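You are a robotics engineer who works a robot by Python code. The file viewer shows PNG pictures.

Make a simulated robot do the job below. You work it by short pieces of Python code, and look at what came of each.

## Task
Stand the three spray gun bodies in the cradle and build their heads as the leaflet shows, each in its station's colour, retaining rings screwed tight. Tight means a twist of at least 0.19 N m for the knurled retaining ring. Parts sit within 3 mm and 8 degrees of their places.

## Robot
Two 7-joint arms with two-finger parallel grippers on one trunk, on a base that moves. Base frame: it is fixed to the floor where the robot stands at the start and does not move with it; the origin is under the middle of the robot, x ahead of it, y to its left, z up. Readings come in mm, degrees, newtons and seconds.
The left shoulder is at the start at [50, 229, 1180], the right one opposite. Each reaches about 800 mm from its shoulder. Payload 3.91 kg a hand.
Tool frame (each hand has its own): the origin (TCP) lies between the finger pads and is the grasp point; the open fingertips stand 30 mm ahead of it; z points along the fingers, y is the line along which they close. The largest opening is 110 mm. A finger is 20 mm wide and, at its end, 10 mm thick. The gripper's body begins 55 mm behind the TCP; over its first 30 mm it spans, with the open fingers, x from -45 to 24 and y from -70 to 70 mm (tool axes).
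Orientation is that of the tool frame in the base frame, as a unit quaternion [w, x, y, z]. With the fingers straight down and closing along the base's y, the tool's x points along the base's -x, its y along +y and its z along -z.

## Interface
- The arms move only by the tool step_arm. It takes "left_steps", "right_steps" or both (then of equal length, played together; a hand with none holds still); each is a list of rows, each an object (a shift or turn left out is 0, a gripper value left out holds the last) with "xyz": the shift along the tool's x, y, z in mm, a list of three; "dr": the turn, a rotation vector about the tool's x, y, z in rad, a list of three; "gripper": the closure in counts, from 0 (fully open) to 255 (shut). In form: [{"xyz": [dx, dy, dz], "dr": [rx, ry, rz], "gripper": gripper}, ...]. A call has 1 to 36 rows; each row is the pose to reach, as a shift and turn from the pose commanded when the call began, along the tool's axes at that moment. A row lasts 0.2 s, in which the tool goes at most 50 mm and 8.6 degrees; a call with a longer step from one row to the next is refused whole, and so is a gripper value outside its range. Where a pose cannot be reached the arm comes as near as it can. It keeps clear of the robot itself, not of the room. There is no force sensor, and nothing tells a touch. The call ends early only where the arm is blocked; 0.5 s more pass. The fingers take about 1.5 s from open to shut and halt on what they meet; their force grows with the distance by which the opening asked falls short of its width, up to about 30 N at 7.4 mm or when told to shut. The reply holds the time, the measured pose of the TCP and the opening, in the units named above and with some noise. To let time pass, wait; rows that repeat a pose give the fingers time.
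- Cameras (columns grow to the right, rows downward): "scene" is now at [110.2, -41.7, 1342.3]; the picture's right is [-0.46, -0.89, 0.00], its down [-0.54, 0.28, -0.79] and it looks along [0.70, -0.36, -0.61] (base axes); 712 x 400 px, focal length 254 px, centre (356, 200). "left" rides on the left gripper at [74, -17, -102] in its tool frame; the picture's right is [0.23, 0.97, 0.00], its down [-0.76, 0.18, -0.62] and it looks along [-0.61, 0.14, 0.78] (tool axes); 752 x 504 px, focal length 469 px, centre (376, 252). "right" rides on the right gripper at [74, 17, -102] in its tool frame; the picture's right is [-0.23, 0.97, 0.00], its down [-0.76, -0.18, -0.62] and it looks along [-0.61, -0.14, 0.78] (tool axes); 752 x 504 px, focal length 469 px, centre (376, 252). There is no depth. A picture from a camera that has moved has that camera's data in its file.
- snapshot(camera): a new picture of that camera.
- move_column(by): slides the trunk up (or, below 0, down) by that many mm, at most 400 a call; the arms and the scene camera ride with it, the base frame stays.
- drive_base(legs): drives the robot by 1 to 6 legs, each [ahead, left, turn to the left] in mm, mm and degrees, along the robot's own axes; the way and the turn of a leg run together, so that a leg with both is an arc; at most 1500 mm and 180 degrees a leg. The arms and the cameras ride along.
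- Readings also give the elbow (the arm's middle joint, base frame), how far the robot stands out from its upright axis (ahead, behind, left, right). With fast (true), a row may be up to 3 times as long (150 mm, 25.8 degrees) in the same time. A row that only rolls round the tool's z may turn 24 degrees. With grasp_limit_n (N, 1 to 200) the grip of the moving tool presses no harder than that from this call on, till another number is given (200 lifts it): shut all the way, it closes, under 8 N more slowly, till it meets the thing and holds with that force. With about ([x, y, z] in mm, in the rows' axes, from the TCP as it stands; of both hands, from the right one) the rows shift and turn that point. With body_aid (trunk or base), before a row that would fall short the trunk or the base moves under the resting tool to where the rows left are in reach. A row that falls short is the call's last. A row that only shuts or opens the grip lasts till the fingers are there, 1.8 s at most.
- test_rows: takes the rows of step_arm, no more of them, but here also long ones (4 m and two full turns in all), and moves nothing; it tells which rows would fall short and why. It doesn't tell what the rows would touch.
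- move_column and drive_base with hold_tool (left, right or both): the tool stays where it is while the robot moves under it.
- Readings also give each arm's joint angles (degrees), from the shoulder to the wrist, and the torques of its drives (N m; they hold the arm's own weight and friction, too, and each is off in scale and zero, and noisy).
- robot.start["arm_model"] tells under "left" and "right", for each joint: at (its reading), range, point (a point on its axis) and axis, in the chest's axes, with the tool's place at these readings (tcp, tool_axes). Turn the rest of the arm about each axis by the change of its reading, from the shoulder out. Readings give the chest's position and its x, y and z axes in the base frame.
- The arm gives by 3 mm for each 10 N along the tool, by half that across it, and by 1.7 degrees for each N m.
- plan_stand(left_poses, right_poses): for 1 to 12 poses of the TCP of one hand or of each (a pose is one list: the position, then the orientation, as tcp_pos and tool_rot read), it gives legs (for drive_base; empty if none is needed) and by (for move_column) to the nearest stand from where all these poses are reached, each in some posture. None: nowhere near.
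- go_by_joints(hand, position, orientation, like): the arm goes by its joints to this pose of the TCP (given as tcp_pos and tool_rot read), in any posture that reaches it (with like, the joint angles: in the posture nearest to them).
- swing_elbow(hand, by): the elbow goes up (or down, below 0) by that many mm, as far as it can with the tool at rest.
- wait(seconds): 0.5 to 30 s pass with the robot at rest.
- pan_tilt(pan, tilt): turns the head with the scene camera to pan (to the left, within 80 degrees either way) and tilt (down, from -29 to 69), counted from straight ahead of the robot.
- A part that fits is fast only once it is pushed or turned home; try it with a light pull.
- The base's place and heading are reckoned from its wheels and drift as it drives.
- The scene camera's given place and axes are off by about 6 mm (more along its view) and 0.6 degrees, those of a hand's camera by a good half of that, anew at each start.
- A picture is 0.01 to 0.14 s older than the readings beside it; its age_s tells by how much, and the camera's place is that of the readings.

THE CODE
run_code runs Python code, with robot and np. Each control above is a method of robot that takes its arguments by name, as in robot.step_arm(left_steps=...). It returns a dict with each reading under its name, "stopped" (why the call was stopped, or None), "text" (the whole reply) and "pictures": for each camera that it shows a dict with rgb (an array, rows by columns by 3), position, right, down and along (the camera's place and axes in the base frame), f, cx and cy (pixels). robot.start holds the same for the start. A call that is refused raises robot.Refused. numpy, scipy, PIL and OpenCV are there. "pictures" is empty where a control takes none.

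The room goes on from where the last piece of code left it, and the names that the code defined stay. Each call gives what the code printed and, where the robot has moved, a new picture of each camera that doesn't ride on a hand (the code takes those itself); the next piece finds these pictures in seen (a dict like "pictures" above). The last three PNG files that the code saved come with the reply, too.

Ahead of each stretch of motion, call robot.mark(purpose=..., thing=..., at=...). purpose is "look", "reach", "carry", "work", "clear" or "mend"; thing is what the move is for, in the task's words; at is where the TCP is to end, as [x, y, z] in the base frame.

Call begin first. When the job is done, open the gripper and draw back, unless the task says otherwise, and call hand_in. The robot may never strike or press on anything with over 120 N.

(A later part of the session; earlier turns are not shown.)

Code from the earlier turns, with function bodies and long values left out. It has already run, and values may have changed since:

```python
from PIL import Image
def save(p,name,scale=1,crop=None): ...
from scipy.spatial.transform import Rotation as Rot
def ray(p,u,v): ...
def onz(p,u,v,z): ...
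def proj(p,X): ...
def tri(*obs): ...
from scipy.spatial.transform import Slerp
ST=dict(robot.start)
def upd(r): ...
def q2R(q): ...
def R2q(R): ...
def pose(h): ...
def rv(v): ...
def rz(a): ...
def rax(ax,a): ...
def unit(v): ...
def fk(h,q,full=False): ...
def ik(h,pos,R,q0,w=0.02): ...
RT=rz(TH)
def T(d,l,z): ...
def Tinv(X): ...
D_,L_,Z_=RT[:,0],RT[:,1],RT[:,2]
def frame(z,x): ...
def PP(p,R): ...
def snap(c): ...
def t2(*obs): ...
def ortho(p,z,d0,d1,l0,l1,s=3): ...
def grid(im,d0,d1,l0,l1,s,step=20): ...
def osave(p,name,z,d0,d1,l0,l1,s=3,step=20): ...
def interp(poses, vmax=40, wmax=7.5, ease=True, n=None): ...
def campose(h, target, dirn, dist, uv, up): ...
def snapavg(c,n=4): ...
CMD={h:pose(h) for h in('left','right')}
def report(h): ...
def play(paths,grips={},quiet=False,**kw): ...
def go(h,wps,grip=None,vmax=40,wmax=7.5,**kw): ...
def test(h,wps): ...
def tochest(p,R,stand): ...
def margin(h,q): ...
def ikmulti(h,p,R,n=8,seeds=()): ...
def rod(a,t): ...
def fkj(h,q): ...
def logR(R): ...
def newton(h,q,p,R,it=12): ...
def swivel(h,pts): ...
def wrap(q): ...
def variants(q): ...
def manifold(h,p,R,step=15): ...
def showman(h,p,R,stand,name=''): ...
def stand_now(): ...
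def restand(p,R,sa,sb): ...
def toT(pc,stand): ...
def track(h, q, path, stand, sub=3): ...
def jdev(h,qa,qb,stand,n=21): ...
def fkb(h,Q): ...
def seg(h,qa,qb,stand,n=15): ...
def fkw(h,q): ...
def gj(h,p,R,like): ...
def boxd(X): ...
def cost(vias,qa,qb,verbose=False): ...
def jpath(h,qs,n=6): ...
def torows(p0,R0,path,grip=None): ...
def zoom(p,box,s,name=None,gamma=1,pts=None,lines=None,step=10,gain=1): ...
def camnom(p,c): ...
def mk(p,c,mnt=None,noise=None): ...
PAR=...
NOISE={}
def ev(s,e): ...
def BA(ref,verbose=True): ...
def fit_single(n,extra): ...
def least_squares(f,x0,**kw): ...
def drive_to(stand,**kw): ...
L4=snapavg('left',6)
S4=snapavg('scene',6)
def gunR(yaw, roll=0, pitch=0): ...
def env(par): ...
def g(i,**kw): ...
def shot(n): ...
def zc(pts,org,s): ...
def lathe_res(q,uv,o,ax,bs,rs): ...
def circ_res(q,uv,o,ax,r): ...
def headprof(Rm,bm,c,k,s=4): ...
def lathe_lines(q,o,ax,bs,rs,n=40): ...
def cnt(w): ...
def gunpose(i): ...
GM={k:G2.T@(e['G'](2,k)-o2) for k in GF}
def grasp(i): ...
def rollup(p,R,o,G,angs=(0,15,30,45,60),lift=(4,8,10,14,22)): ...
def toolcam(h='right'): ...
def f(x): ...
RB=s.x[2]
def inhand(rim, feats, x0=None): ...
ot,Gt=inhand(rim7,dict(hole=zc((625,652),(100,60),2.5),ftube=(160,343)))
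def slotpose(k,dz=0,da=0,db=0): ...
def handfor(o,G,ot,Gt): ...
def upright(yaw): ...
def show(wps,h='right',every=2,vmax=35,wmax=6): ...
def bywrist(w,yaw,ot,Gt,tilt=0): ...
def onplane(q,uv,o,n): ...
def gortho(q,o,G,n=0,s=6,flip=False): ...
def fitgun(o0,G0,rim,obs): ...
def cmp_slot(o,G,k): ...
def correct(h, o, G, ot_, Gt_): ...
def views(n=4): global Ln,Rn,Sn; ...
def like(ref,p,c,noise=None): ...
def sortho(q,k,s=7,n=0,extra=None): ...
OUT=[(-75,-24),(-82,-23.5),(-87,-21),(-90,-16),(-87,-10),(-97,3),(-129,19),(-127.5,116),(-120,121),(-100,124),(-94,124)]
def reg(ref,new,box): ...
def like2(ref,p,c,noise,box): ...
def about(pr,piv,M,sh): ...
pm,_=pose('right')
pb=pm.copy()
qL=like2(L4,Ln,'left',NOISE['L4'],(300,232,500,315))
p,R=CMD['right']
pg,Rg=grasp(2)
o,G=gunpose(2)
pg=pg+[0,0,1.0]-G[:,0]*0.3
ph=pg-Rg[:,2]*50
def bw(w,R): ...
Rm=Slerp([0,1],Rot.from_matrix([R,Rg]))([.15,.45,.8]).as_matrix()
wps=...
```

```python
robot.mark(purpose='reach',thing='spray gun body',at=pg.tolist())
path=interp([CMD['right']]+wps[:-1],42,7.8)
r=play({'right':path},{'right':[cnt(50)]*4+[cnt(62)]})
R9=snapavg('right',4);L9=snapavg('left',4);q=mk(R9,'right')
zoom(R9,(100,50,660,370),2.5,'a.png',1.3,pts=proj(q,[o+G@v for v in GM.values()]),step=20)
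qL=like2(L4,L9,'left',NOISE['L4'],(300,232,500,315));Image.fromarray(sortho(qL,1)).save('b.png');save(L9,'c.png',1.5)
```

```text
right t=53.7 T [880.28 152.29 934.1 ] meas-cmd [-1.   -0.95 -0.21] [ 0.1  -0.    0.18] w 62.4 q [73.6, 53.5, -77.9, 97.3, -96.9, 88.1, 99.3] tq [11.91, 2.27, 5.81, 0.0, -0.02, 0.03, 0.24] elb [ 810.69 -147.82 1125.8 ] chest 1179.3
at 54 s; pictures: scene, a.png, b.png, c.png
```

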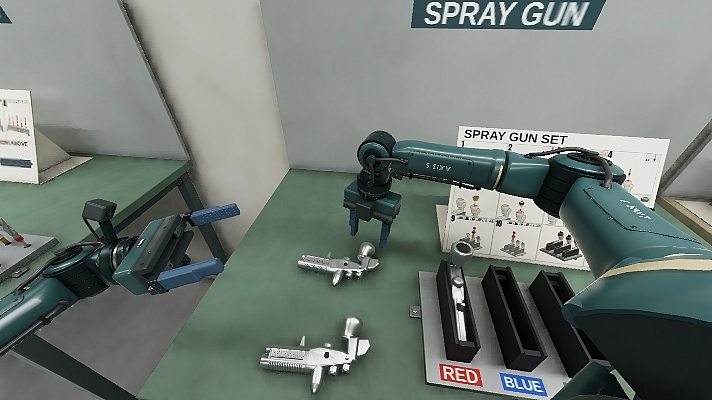

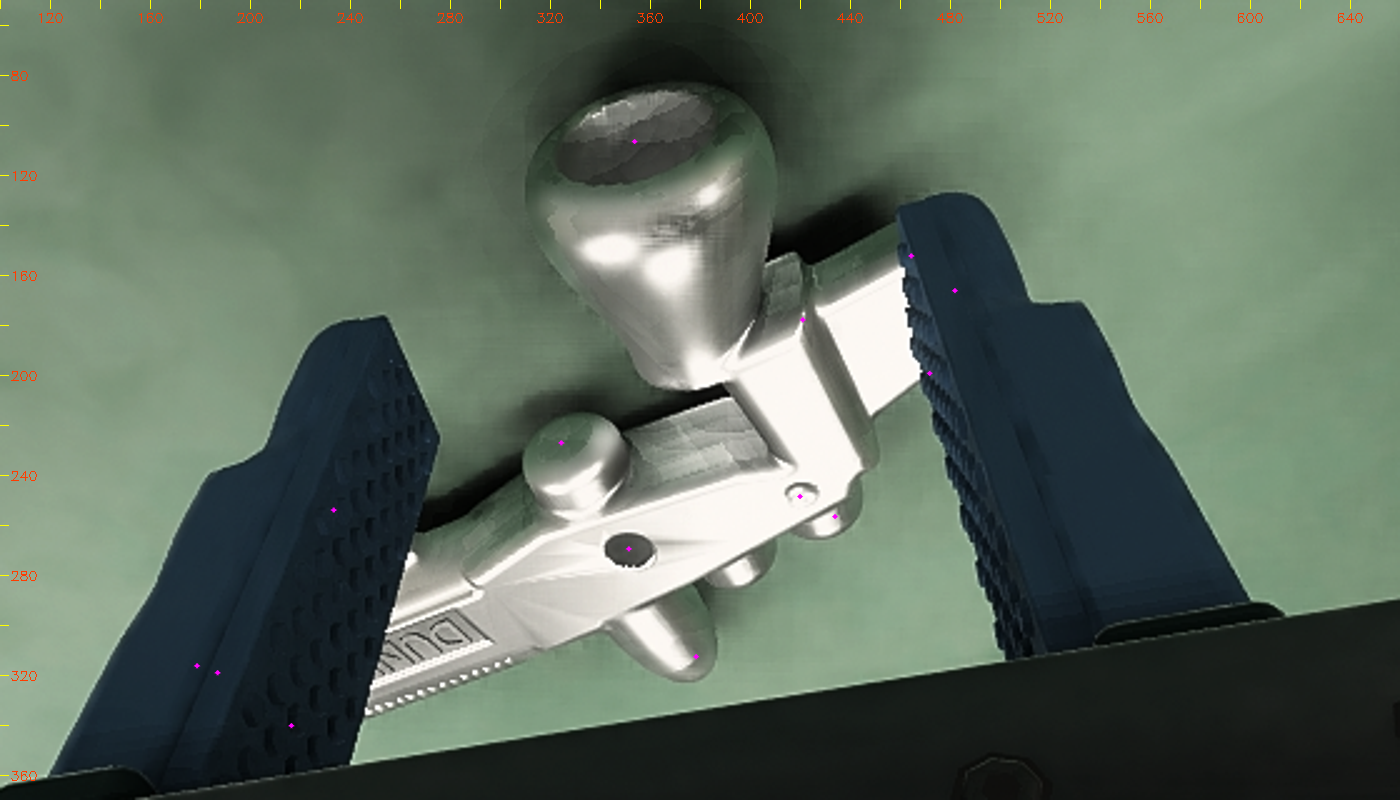

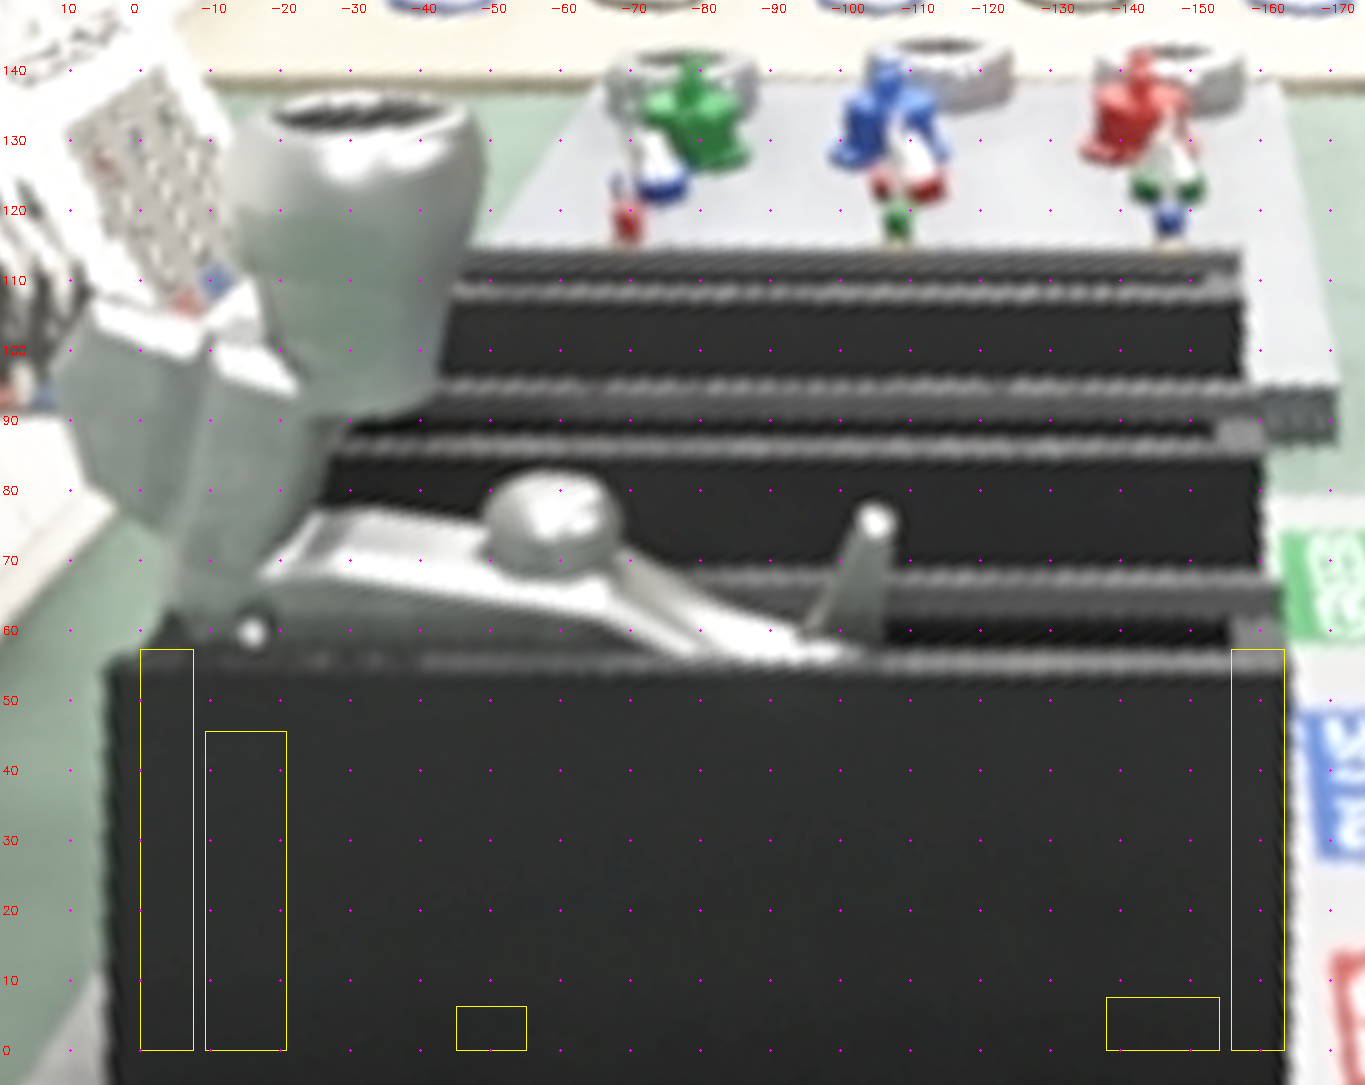

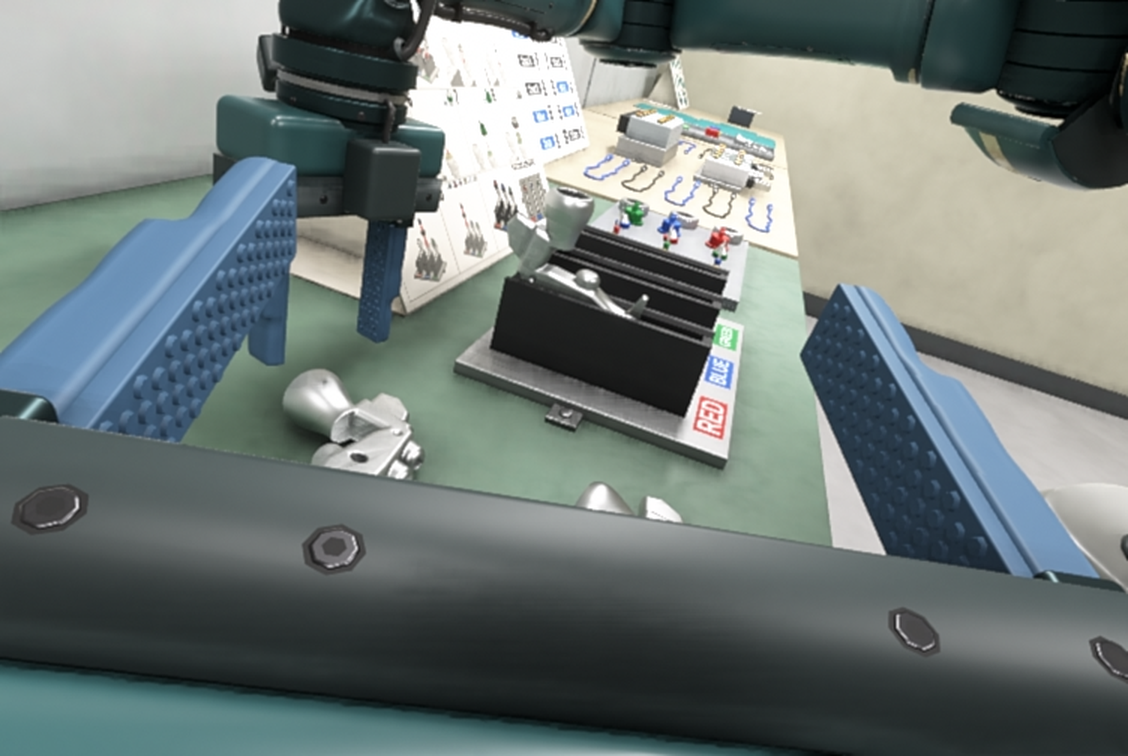

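```python
def ypR(y,p):
    y,p=np.radians([y,p]);return RT@frame([np.cos(p)*np.cos(y),np.cos(p)*np.sin(y),-np.sin(p)],[np.sin(p)*np.cos(y),np.sin(p)*np.sin(y),np.cos(p)])
RC=np.array([2.7,0,16.3])
def ring(d,l,z,y,p): R=ypR(y,p);return T(d,l,z)-R@RC,R
ot1,Gt1=ot.copy(),Gt.copy()
pH,RH=handfor(*slotpose(0,76),ot1,Gt1)
lift=[ring(882,155,895,-20,80),ring(890,153,940,-14,62),ring(915,150,985,0,45),ring(950,145,1030,20,35),ring(950,115,1100,48,35),ring(890,55,1140,74,32),ring(825,-25,1142,86,26),ring(797,-95,1138,90,22),(pH+[0,0,35],RH),(pH,RH)]
show([(pg,Rg)]+lift,every=2)
```

```text
[ 71.  53. -79.  96. -99.  85.  99.] e [ 807. -143. 1118.] w [ 889.  146. 1097.] tcp [880. 154. 908.]
[  71.   52.  -82.   99. -106.   85.  103.] e [ 808. -136. 1114.] w [ 868.  157. 1083.] tcp [878. 156. 893.]
[  75.   51.  -84.  105. -114.   91.  109.] e [ 812. -128. 1126.] w [ 832.  171. 1105.] tcp [877. 157. 921.]
[  80.   50.  -89.  111. -122.   95.  111.] e [ 815. -123. 1142.] w [ 801.  176. 1119.] tcp [879. 156. 947.]
[  84.   52.  -93.  116. -130.   96.  109.] e [ 816. -128. 1157.] w [ 779.  168. 1126.] tcp [886. 154. 970.]
[  88.   54.  -97.  120. -138.   94.  105.] e [ 813. -142. 1169.] w [ 768.  152. 1129.] tcp [900. 151. 992.]
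[  91.   60.  -99.  123. -144.   85.   96.] e [ 803. -173. 1178.] w [ 776.  124. 1137.] tcp [ 919.  147. 1013.]
[  93.   68. -101.  125. -149.   73.   86.] e [ 787. -209. 1183.] w [ 790.   89. 1146.] tcp [ 936.  141. 1036.]
[  97.   76.  -99.  126. -140.   60.   70.] e [ 761. -249. 1188.] w [ 805.   48. 1174.] tcp [ 939.  128. 1065.]
[ 102.   84.  -98.  124. -123.   49.   47.] e [ 735. -280. 1188.] w [ 825.    7. 1204.] tcp [ 940.  112. 1095.]
[ 105.   90.  -96.  121. -101.   44.   20.] e [ 712. -301. 1183.] w [ 844.  -34. 1226.] tcp [ 935.   93. 1119.]
[108.  97. -93. 121. -78.  46.  -7.] e [ 682. -323. 1173.] w [ 844.  -80. 1243.] tcp [ 909.   66. 1140.]
[110. 105. -93. 121. -60.  53. -29.] e [ 645. -343. 1157.] w [ 837. -130. 1244.] tcp [ 876.   29. 1146.]
[114. 118. -94. 121. -46.  64. -47.] e [ 587. -360. 1127.] w [ 815. -196. 1233.] tcp [ 832.  -27. 1147.]
[116. 128. -93. 117. -38.  78. -58.] e [ 539. -362. 1101.] w [ 798. -267. 1219.] tcp [ 802.  -93. 1144.]
[117. 132. -98. 112. -38.  85. -70.] e [ 517. -360. 1089.] w [ 800. -305. 1175.] tcp [ 795. -130. 1102.]
[ 116.  134. -105.  111.  -39.   83.  -76.] e [ 509. -359. 1088.] w [ 800. -306. 1137.] tcp [ 795. -130. 1064.]
every row is in reach
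at 54 s; pictures: scene
```

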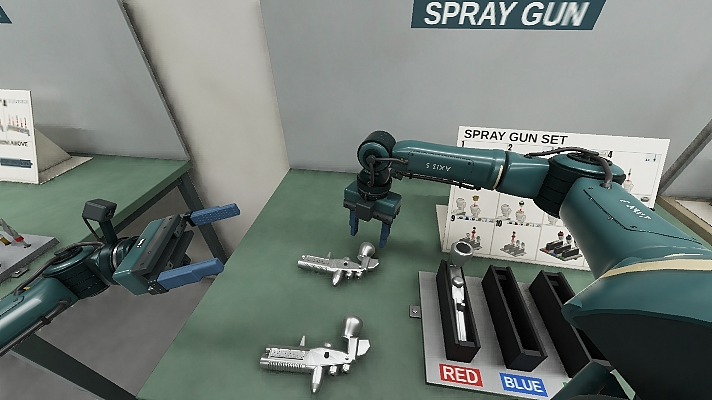

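```python
r=go('right',[(pg,Rg)],vmax=25)
r=play({'right':[CMD['right']]},{'right':255})
assert 33<ST['right_width']<38
lift=[ring(882,155,895,-20,80),ring(890,153,940,-14,62),ring(915,150,985,0,45),ring(950,145,1030,20,37),ring(950,115,1100,48,36),ring(890,55,1140,74,35),ring(825,-25,1143,86,34),ring(797,-95,1140,90,33),ring(794,-115.6,1105,90.3,33),ring(794,-115.6,1066,90.3,33)]
t=test('right',lift);print(t);assert 'every row' in t
robot.mark(purpose='carry',thing='spray gun body',at=T(794,-130,995).tolist())
path=interp([CMD['right']]+lift,32,6.2);print(len(path))
r=play({'right':path})
r=upd(robot.wait(seconds=.5));report('right')
views()
qL=like2(L4,Ln,'left',NOISE['L4'],(300,232,500,315))
zoom(Rn,(100,60,660,370),2.5,'b.png',.8,step=20);zoom(qL,(330,40,520,250),6,'a.png',.8);zoom(Sn,(440,180,620,390),6,'c.png',.8)
```

```text
right t=54.9 T [877.09 154.47 884.8 ] meas-cmd [-2.02 -0.92  0.39] [-0.02 -0.    0.07] w 62.4 q [68.7, 51.9, -79.8, 95.0, -100.6, 82.5, 98.8] tq [12.05, 3.64, 5.82, 0.62, 0.0, 0.02, 0.17] elb [ 804.78 -141.08 1107.4 ] chest 1179.3
right t=55.9 T [877.04 154.03 885.  ] meas-cmd [-2.07 -1.36  0.59] [-0.02 -0.    0.07] w 35.4 q [68.7, 52.0, -79.8, 95.1, -100.6, 82.6, 98.8] tq [12.2, 3.43, 5.79, 0.59, -0.05, -0.18, 0.19] elb [ 806.36 -144.13 1108.1 ] chest 1179.3
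every row is in reach
31
right t=62.7 T [ 793.4  -128.92 1072.3 ] meas-cmd [-0.68  1.82 -0.31] [ 0.06 -0.24  0.04] w 35.4 q [109.2, 131.7, -97.1, 115.9, -45.1, 80.7, -69.3] tq [-0.19, -3.91, 6.05, 0.22, 1.37, -0.75, 0.31] elb [ 509.16 -372.64 1117.  ] chest 1180.2
right t=63.2 T [ 793.37 -129.46 1072.8 ] meas-cmd [-0.71  1.28  0.19] [-0.11  0.14  0.17] w 35.4 q [109.0, 131.6, -96.9, 116.0, -45.1, 80.8, -68.9] tq [-0.77, -3.68, 6.13, 0.15, 1.39, -0.65, 0.26] elb [ 509.32 -369.73 1118.1 ] chest 1180.2
at 63 s; pictures: scene, b.png, a.png, c.png
```

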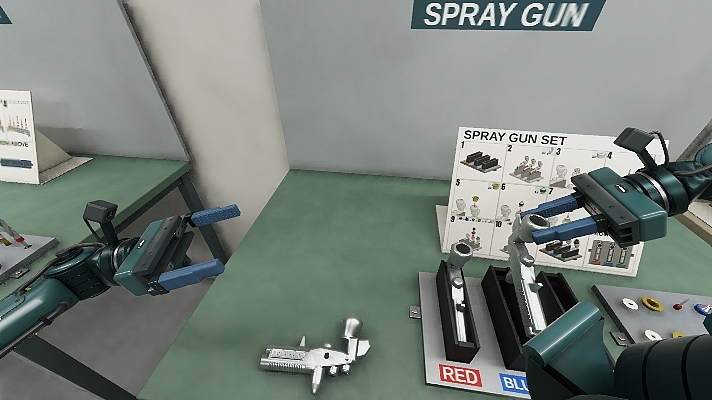

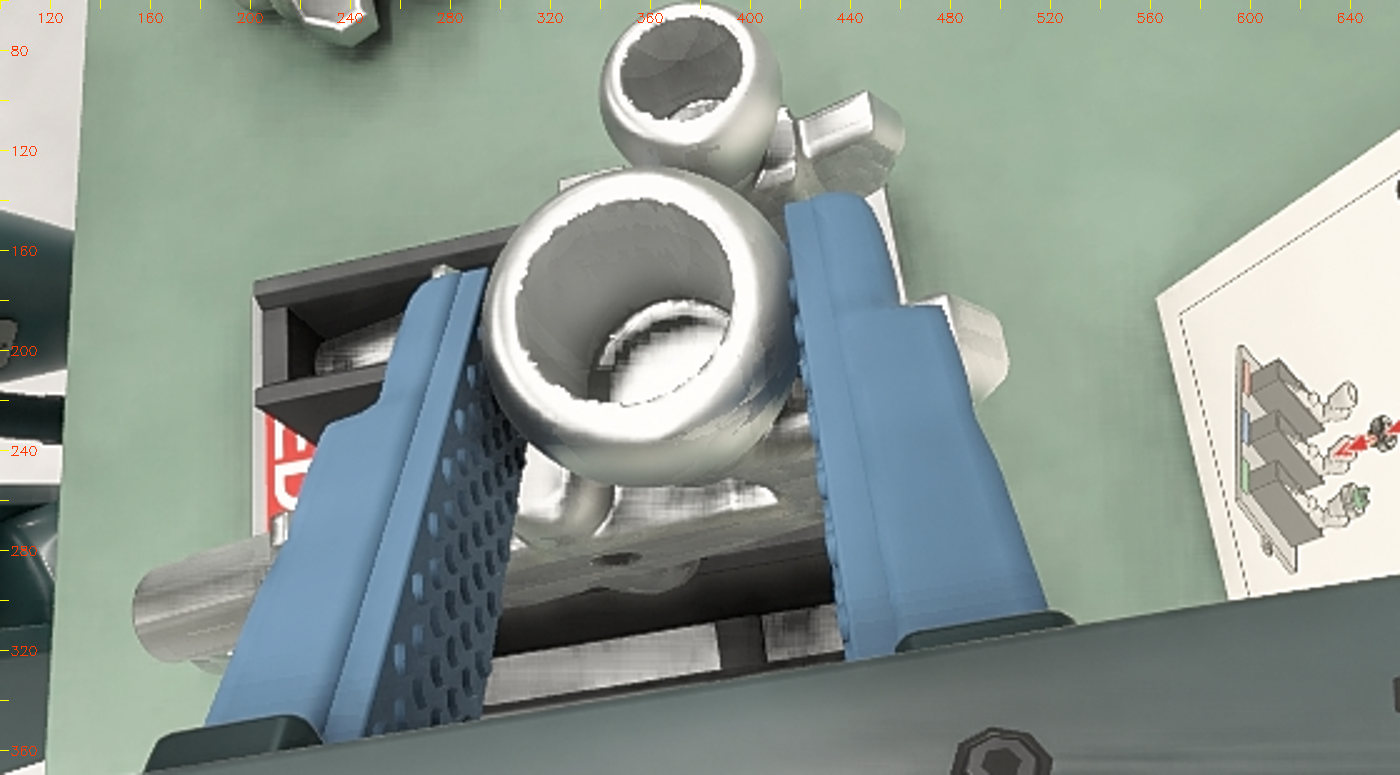

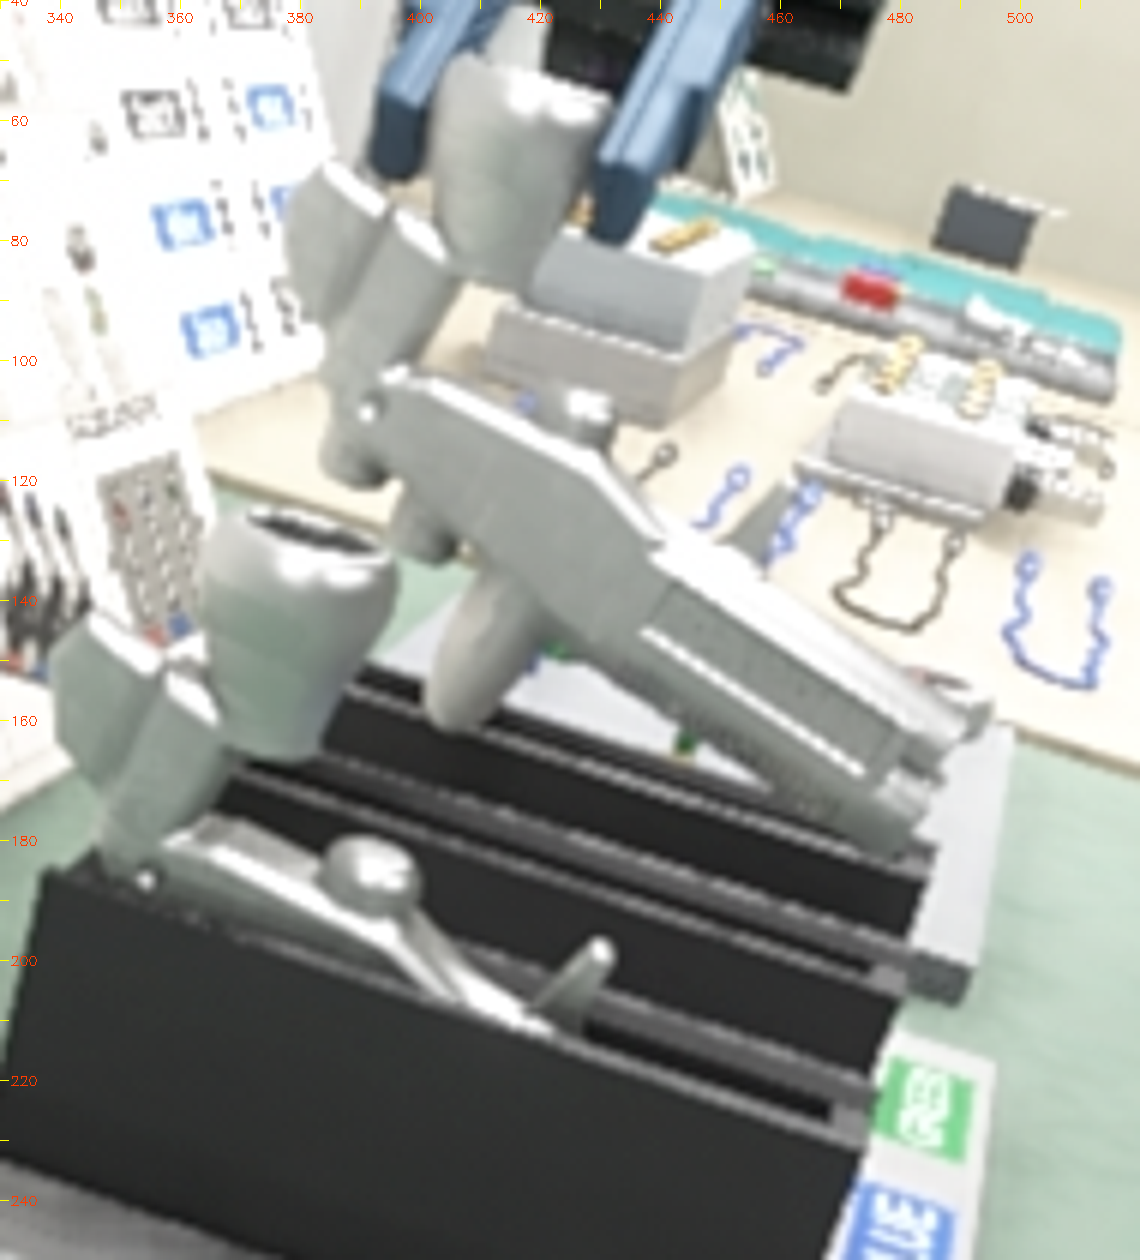

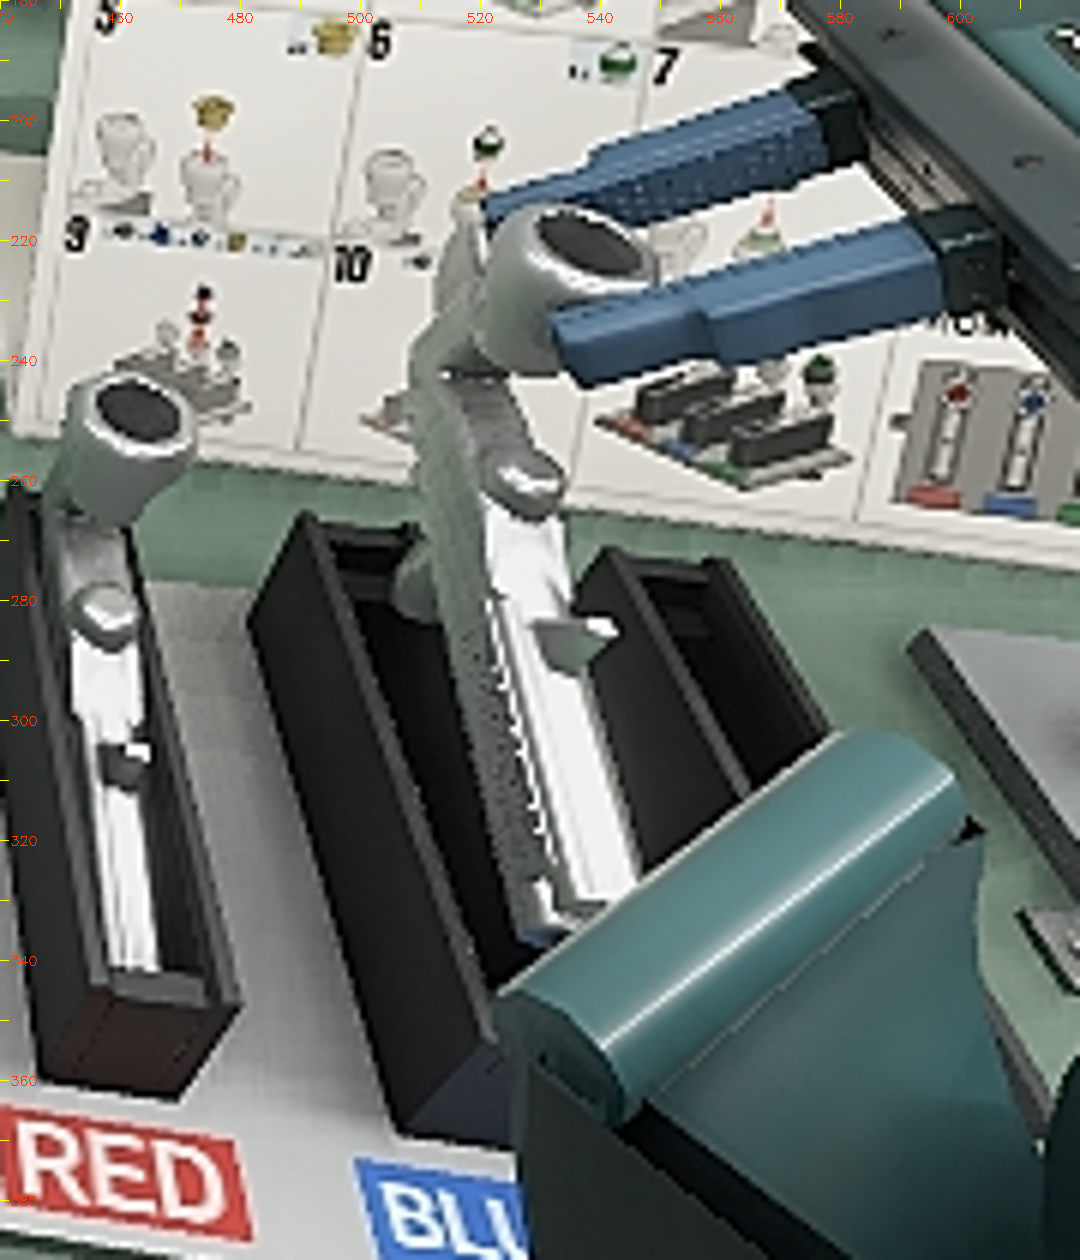

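```python
qR=mk(Rn,'right');qS=like2(S4,Sn,'scene',NOISE['S4'],(405,290,445,390))
zL=lambda *a:zc(a,(330,40),6);zS=lambda *a:zc(a,(440,180),6);zR=lambda *a:zc(a,(100,60),2.5)
PIN=(-67,-12.9,-12);TRG=(-58.7,73,0)
obsr=[(qL,PIN,zL(147,880),.7),(qL,TRG,zL(600,952),.7),(qL,'bore',zL(312,530),.7),(qS,'bore',zS(138,410),.5),(qS,TRG,zS(137,750),.5),(qS,'boss',zS(105,607),.7),(qR,'bore',zR(682,68),.7)]
o_r,G_r=fitgun(*slotpose(1),None,obsr);cmp_slot(o_r,G_r,1)
rim=zc([(515,318),(524,265),(555,222),(605,201),(660,202),(710,230),(733,285),(726,335),(692,382),(640,405),(580,398),(535,366)],(100,60),2.5)
obs=[(qR,'hole',zR(616,558),1),(qR,'ftube',zR(150,603),2),(qL,PIN,zL(368,410),.7),(qL,TRG,zL(795,483),.7),(qS,'bore',zS(592,243),.5),(qS,TRG,zS(602,626),.5),(qS,'ftube',zS(580,905),1),(qS,'boss',zS(526,478),.7)]
pt,Rt=pose('right');og,Gg=fitgun(*slotpose(0,76),(qR,rim),obs);cmp_slot(og,Gg,0)
def sortho2(q,k,c0,c1,**kw):
    z=PAR['z0'];PAR['z0']=z+c0;im=sortho(q,k,**kw);PAR['z0']=z;return im
Image.fromarray(sortho2(qL,0,76,0)).save('a.png')
```

```text
res [ 0.02 -1.08  0.22 -0.5  -0.24  1.72  0.61  0.59  0.04  0.07 -0.32 -0.43  0.08 -0.31]
offset [ 0.18 -1.01 -0.01] turn d,l,z [4.32 0.99 3.09] spur [-2.21  7.42  0.64] hend [-1.91  1.53  2.1 ]
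res [-1.92 -2.13  2.97 -0.8   1.44 -1.41 -0.77 -1.09  0.83  0.06 -0.66 -0.65  2.48  1.78  2.61 -2.14]
offset [-1.98  2.45 79.68] turn d,l,z [ 2.69  0.56 -1.42] spur [-3.13  8.82 80.01] hend [-3.05 10.99 81.01]
at 63 s; pictures: a.png
```

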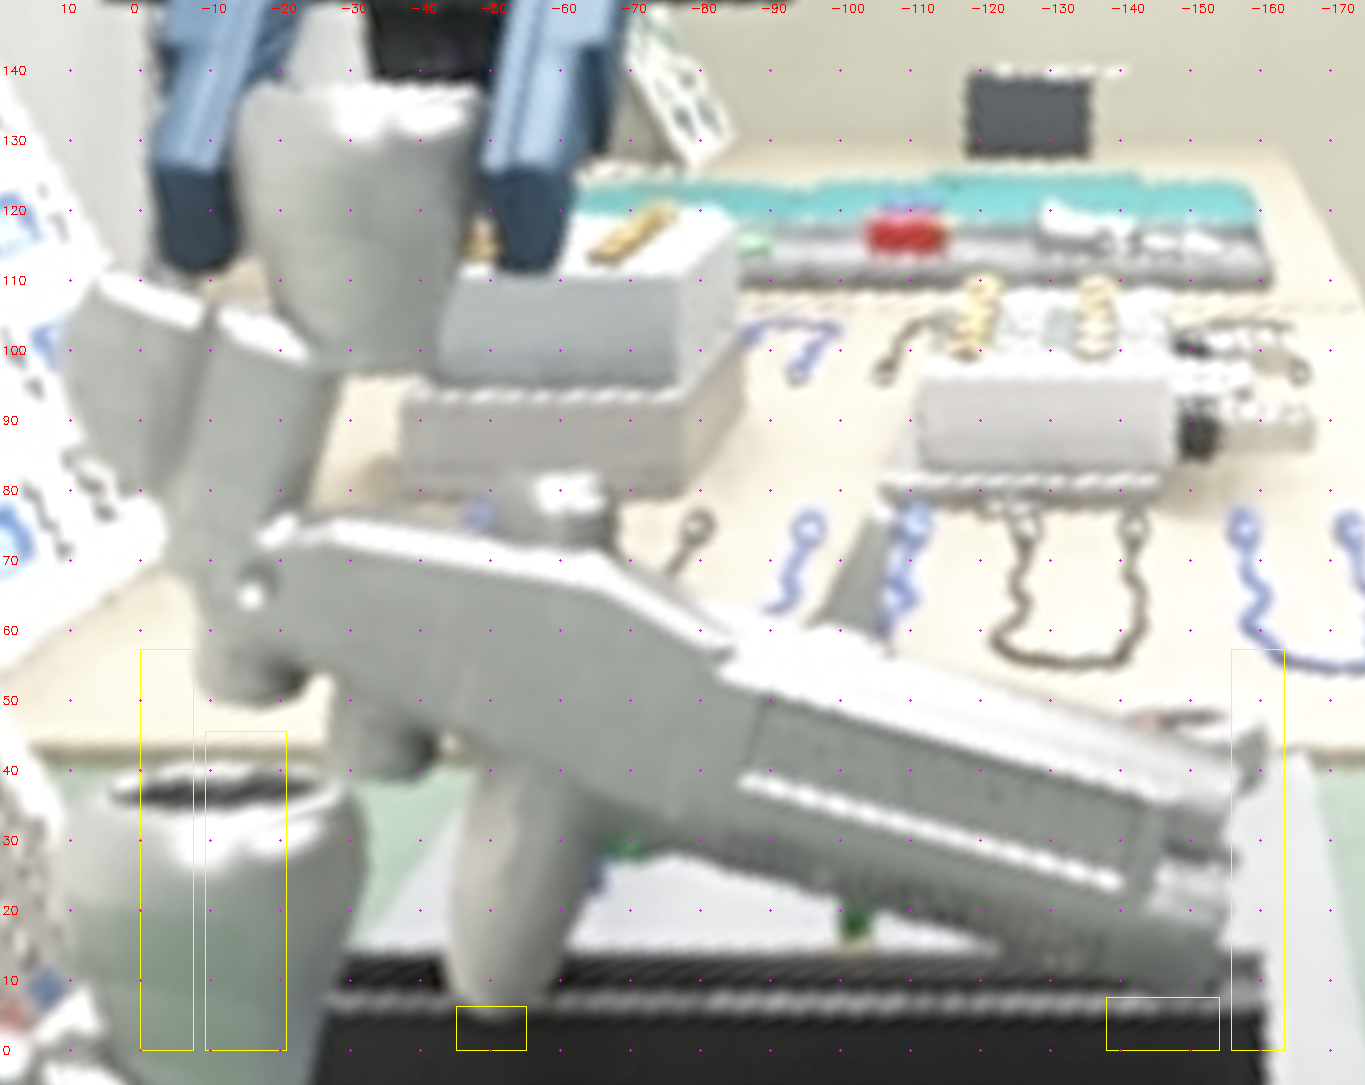

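```python
def cradle_lines(q,ks=(-1,0,1)):
    C=env(PAR)['C'];P_=PAR;out=[]
    for k in ks:
        b=k*P_['P']
        out.append(proj(q,[C(a,b+s*P_['Wo'],P_['Hh']) for a,s in((0,1),(0,-1),(-P_['Ln'],-1),(-P_['Ln'],1),(0,1))]))
        out.append(proj(q,[C(a,b+s*P_['Wi'],P_['He']) for a,s in((-P_['Te'],1),(-P_['Te'],-1),(P_['Te']-P_['Ln'],-1),(P_['Te']-P_['Ln'],1),(-P_['Te'],1))]))
        out.append(proj(q,[C(a,b+s*P_['Wi'],P_['r2h']) for a,s in((P_['r2f'],1),(P_['r2f'],-1),(P_['r2n'],-1),(P_['r2n'],1),(P_['r2f'],1))]))
    return out
obs2=[(qR,'hole',zR(616,558),.7),(qR,(-96,124,0),zR(138,612),1.5),(qR,(-118,20,0),zR(652,552),1.5),(qL,PIN,zL(368,410),1),(qL,TRG,zL(795,483),.7),(qL,(-127,19,0),zL(450,730),.7)]
og,Gg=fitgun(*slotpose(0,76),(qR,rim),obs2);cmp_slot(og,Gg,0)
def gun_lines(q,o,G):
    return lathe_lines(q,o,G[:,0],[0,-8],[RB,18])+lathe_lines(q,o+G@[0,20.5,0],G[:,0],[-105,-118],[9.5,7.5])+[proj(q,[o+G@[b,h,0] for b,h in OUT]),proj(q,[o+G@v for v in([-78,60,0],[-94,124,0])])]
zoom(Rn,(130,150,520,350),4,'b.png',.6,step=20,lines=cradle_lines(qR,(0,1))+gun_lines(qR,og,Gg));zoom(Rn,(130,150,520,350),4,'a.png',.6,step=20)
zoom(Sn,(440,200,580,380),7,'c.png',.8,lines=cradle_lines(qS,(0,1))+gun_lines(qS,og,Gg))
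```

```text
res [-1.11 -0.88 -0.19  0.59  2.02 -1.01  1.19 -1.1  -0.6  -1.43  0.78 -2.67]
offset [-1.97  2.32 79.87] turn d,l,z [2.68 0.42 0.33] spur [-2.9   8.09 80.14] hend [-2.84  7.21 80.82]
at 63 s; pictures: b.png, a.png, c.png
```

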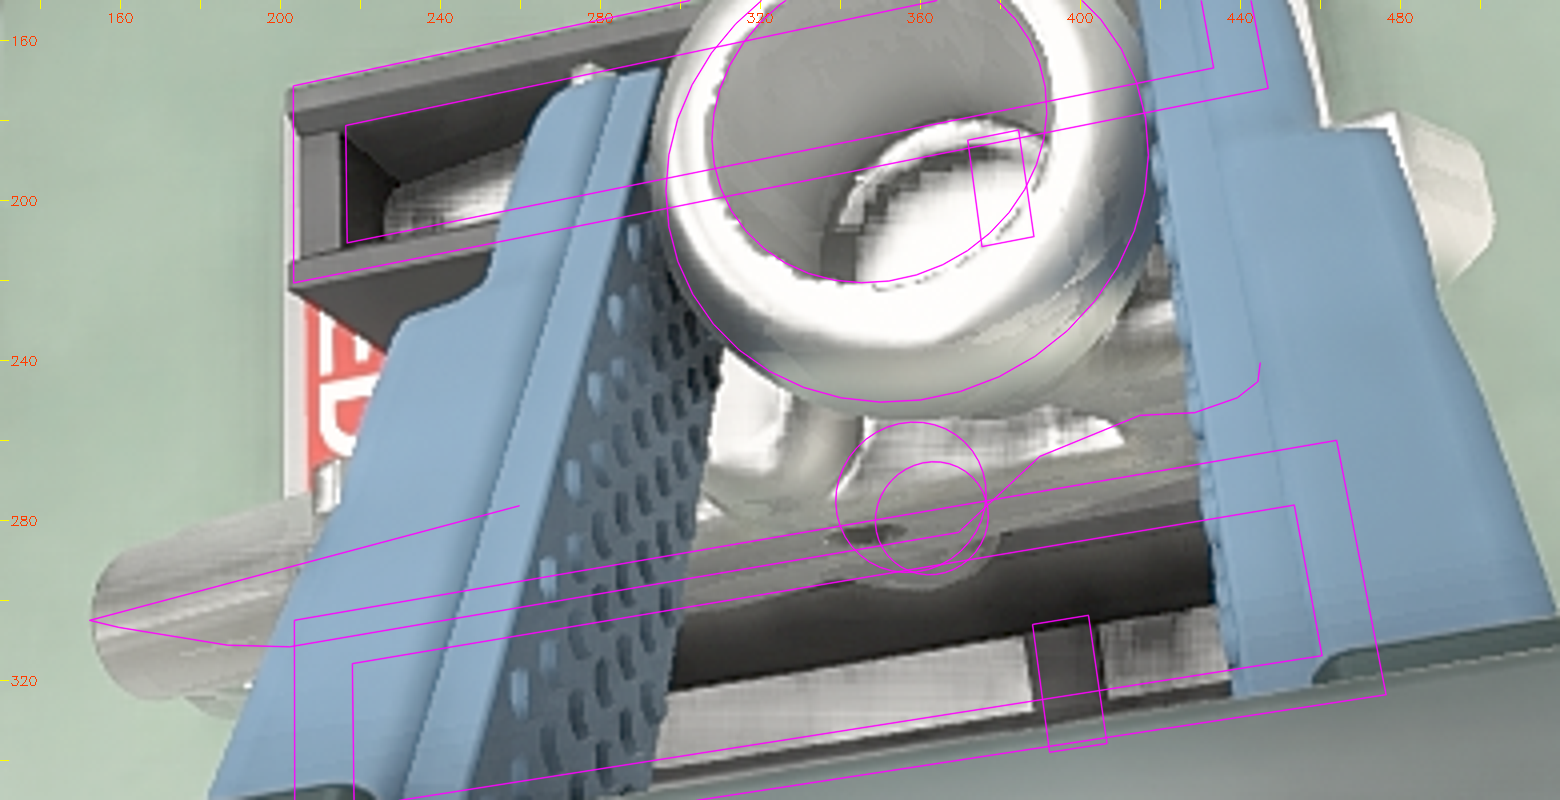

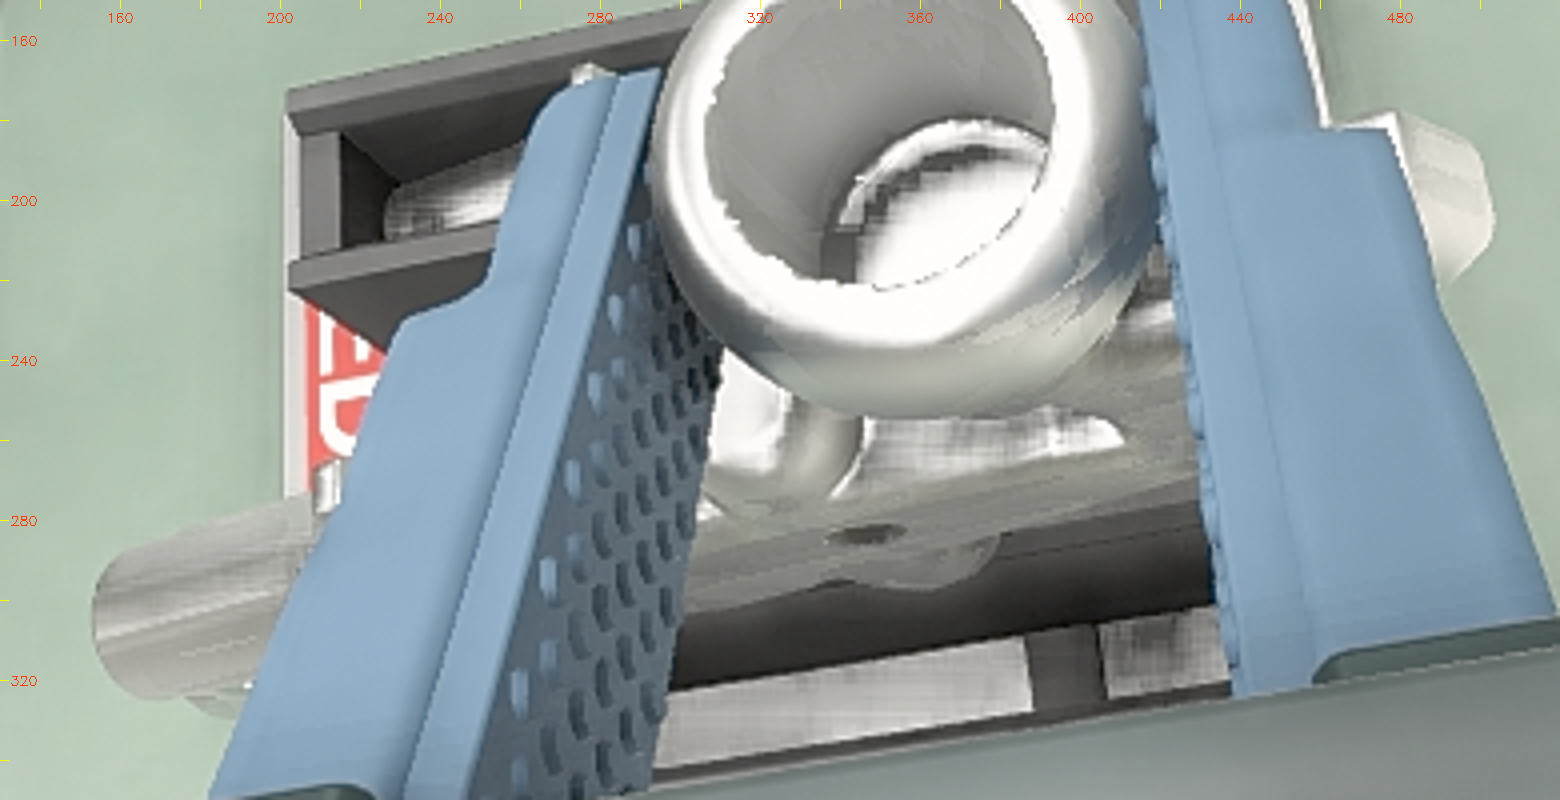

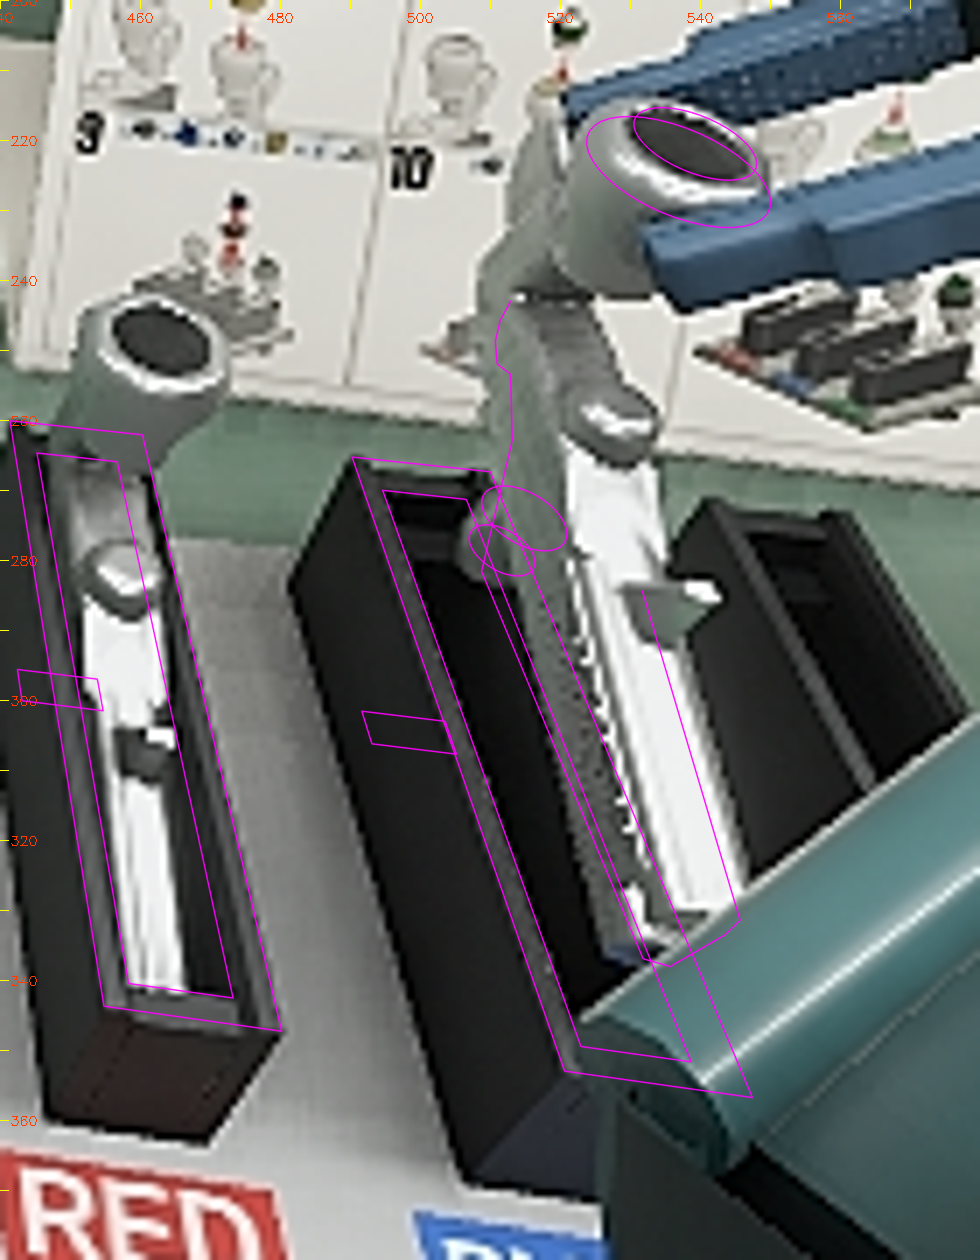

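```python
b0=CMD['right'];M=rax(D_,-2.4)
w1=about(b0,og,M,T(.7,-2.8,-12));w2=about(b0,og,M,T(.7,-2.8,-63))
r=go('right',[w1,w2],vmax=10)
r=upd(robot.wait(seconds=.5));report('right')
views()
qL=like2(L4,Ln,'left',NOISE['L4'],(300,232,500,315));qR=mk(Rn,'right')
Image.fromarray(sortho2(qL,0,17,0)).save('a.png');zoom(Rn,(100,100,660,370),2.5,'b.png',.7,step=20)
```

```text
right t=65.1 T [ 795.15 -133.08 1010.8 ] meas-cmd [0.37 0.54 0.46] [ 0.02 -0.14  0.13] w 35.4 q [108.5, 132.6, -106.5, 114.8, -49.9, 76.3, -76.6] tq [-0.43, -2.84, 6.37, 0.49, 1.35, -0.4, 0.28] elb [ 506.12 -369.35 1111.9 ] chest 1179.4
right t=65.6 T [ 795.18 -133.17 1011.  ] meas-cmd [0.4  0.45 0.66] [ 0.02 -0.14  0.13] w 35.4 q [108.5, 132.7, -106.4, 114.8, -49.9, 76.4, -76.6] tq [-0.92, -3.41, 6.28, 0.5, 1.37, -0.33, 0.29] elb [ 506.12 -369.35 1111.9 ] chest 1179.4
at 66 s; pictures: scene, a.png, b.png
```

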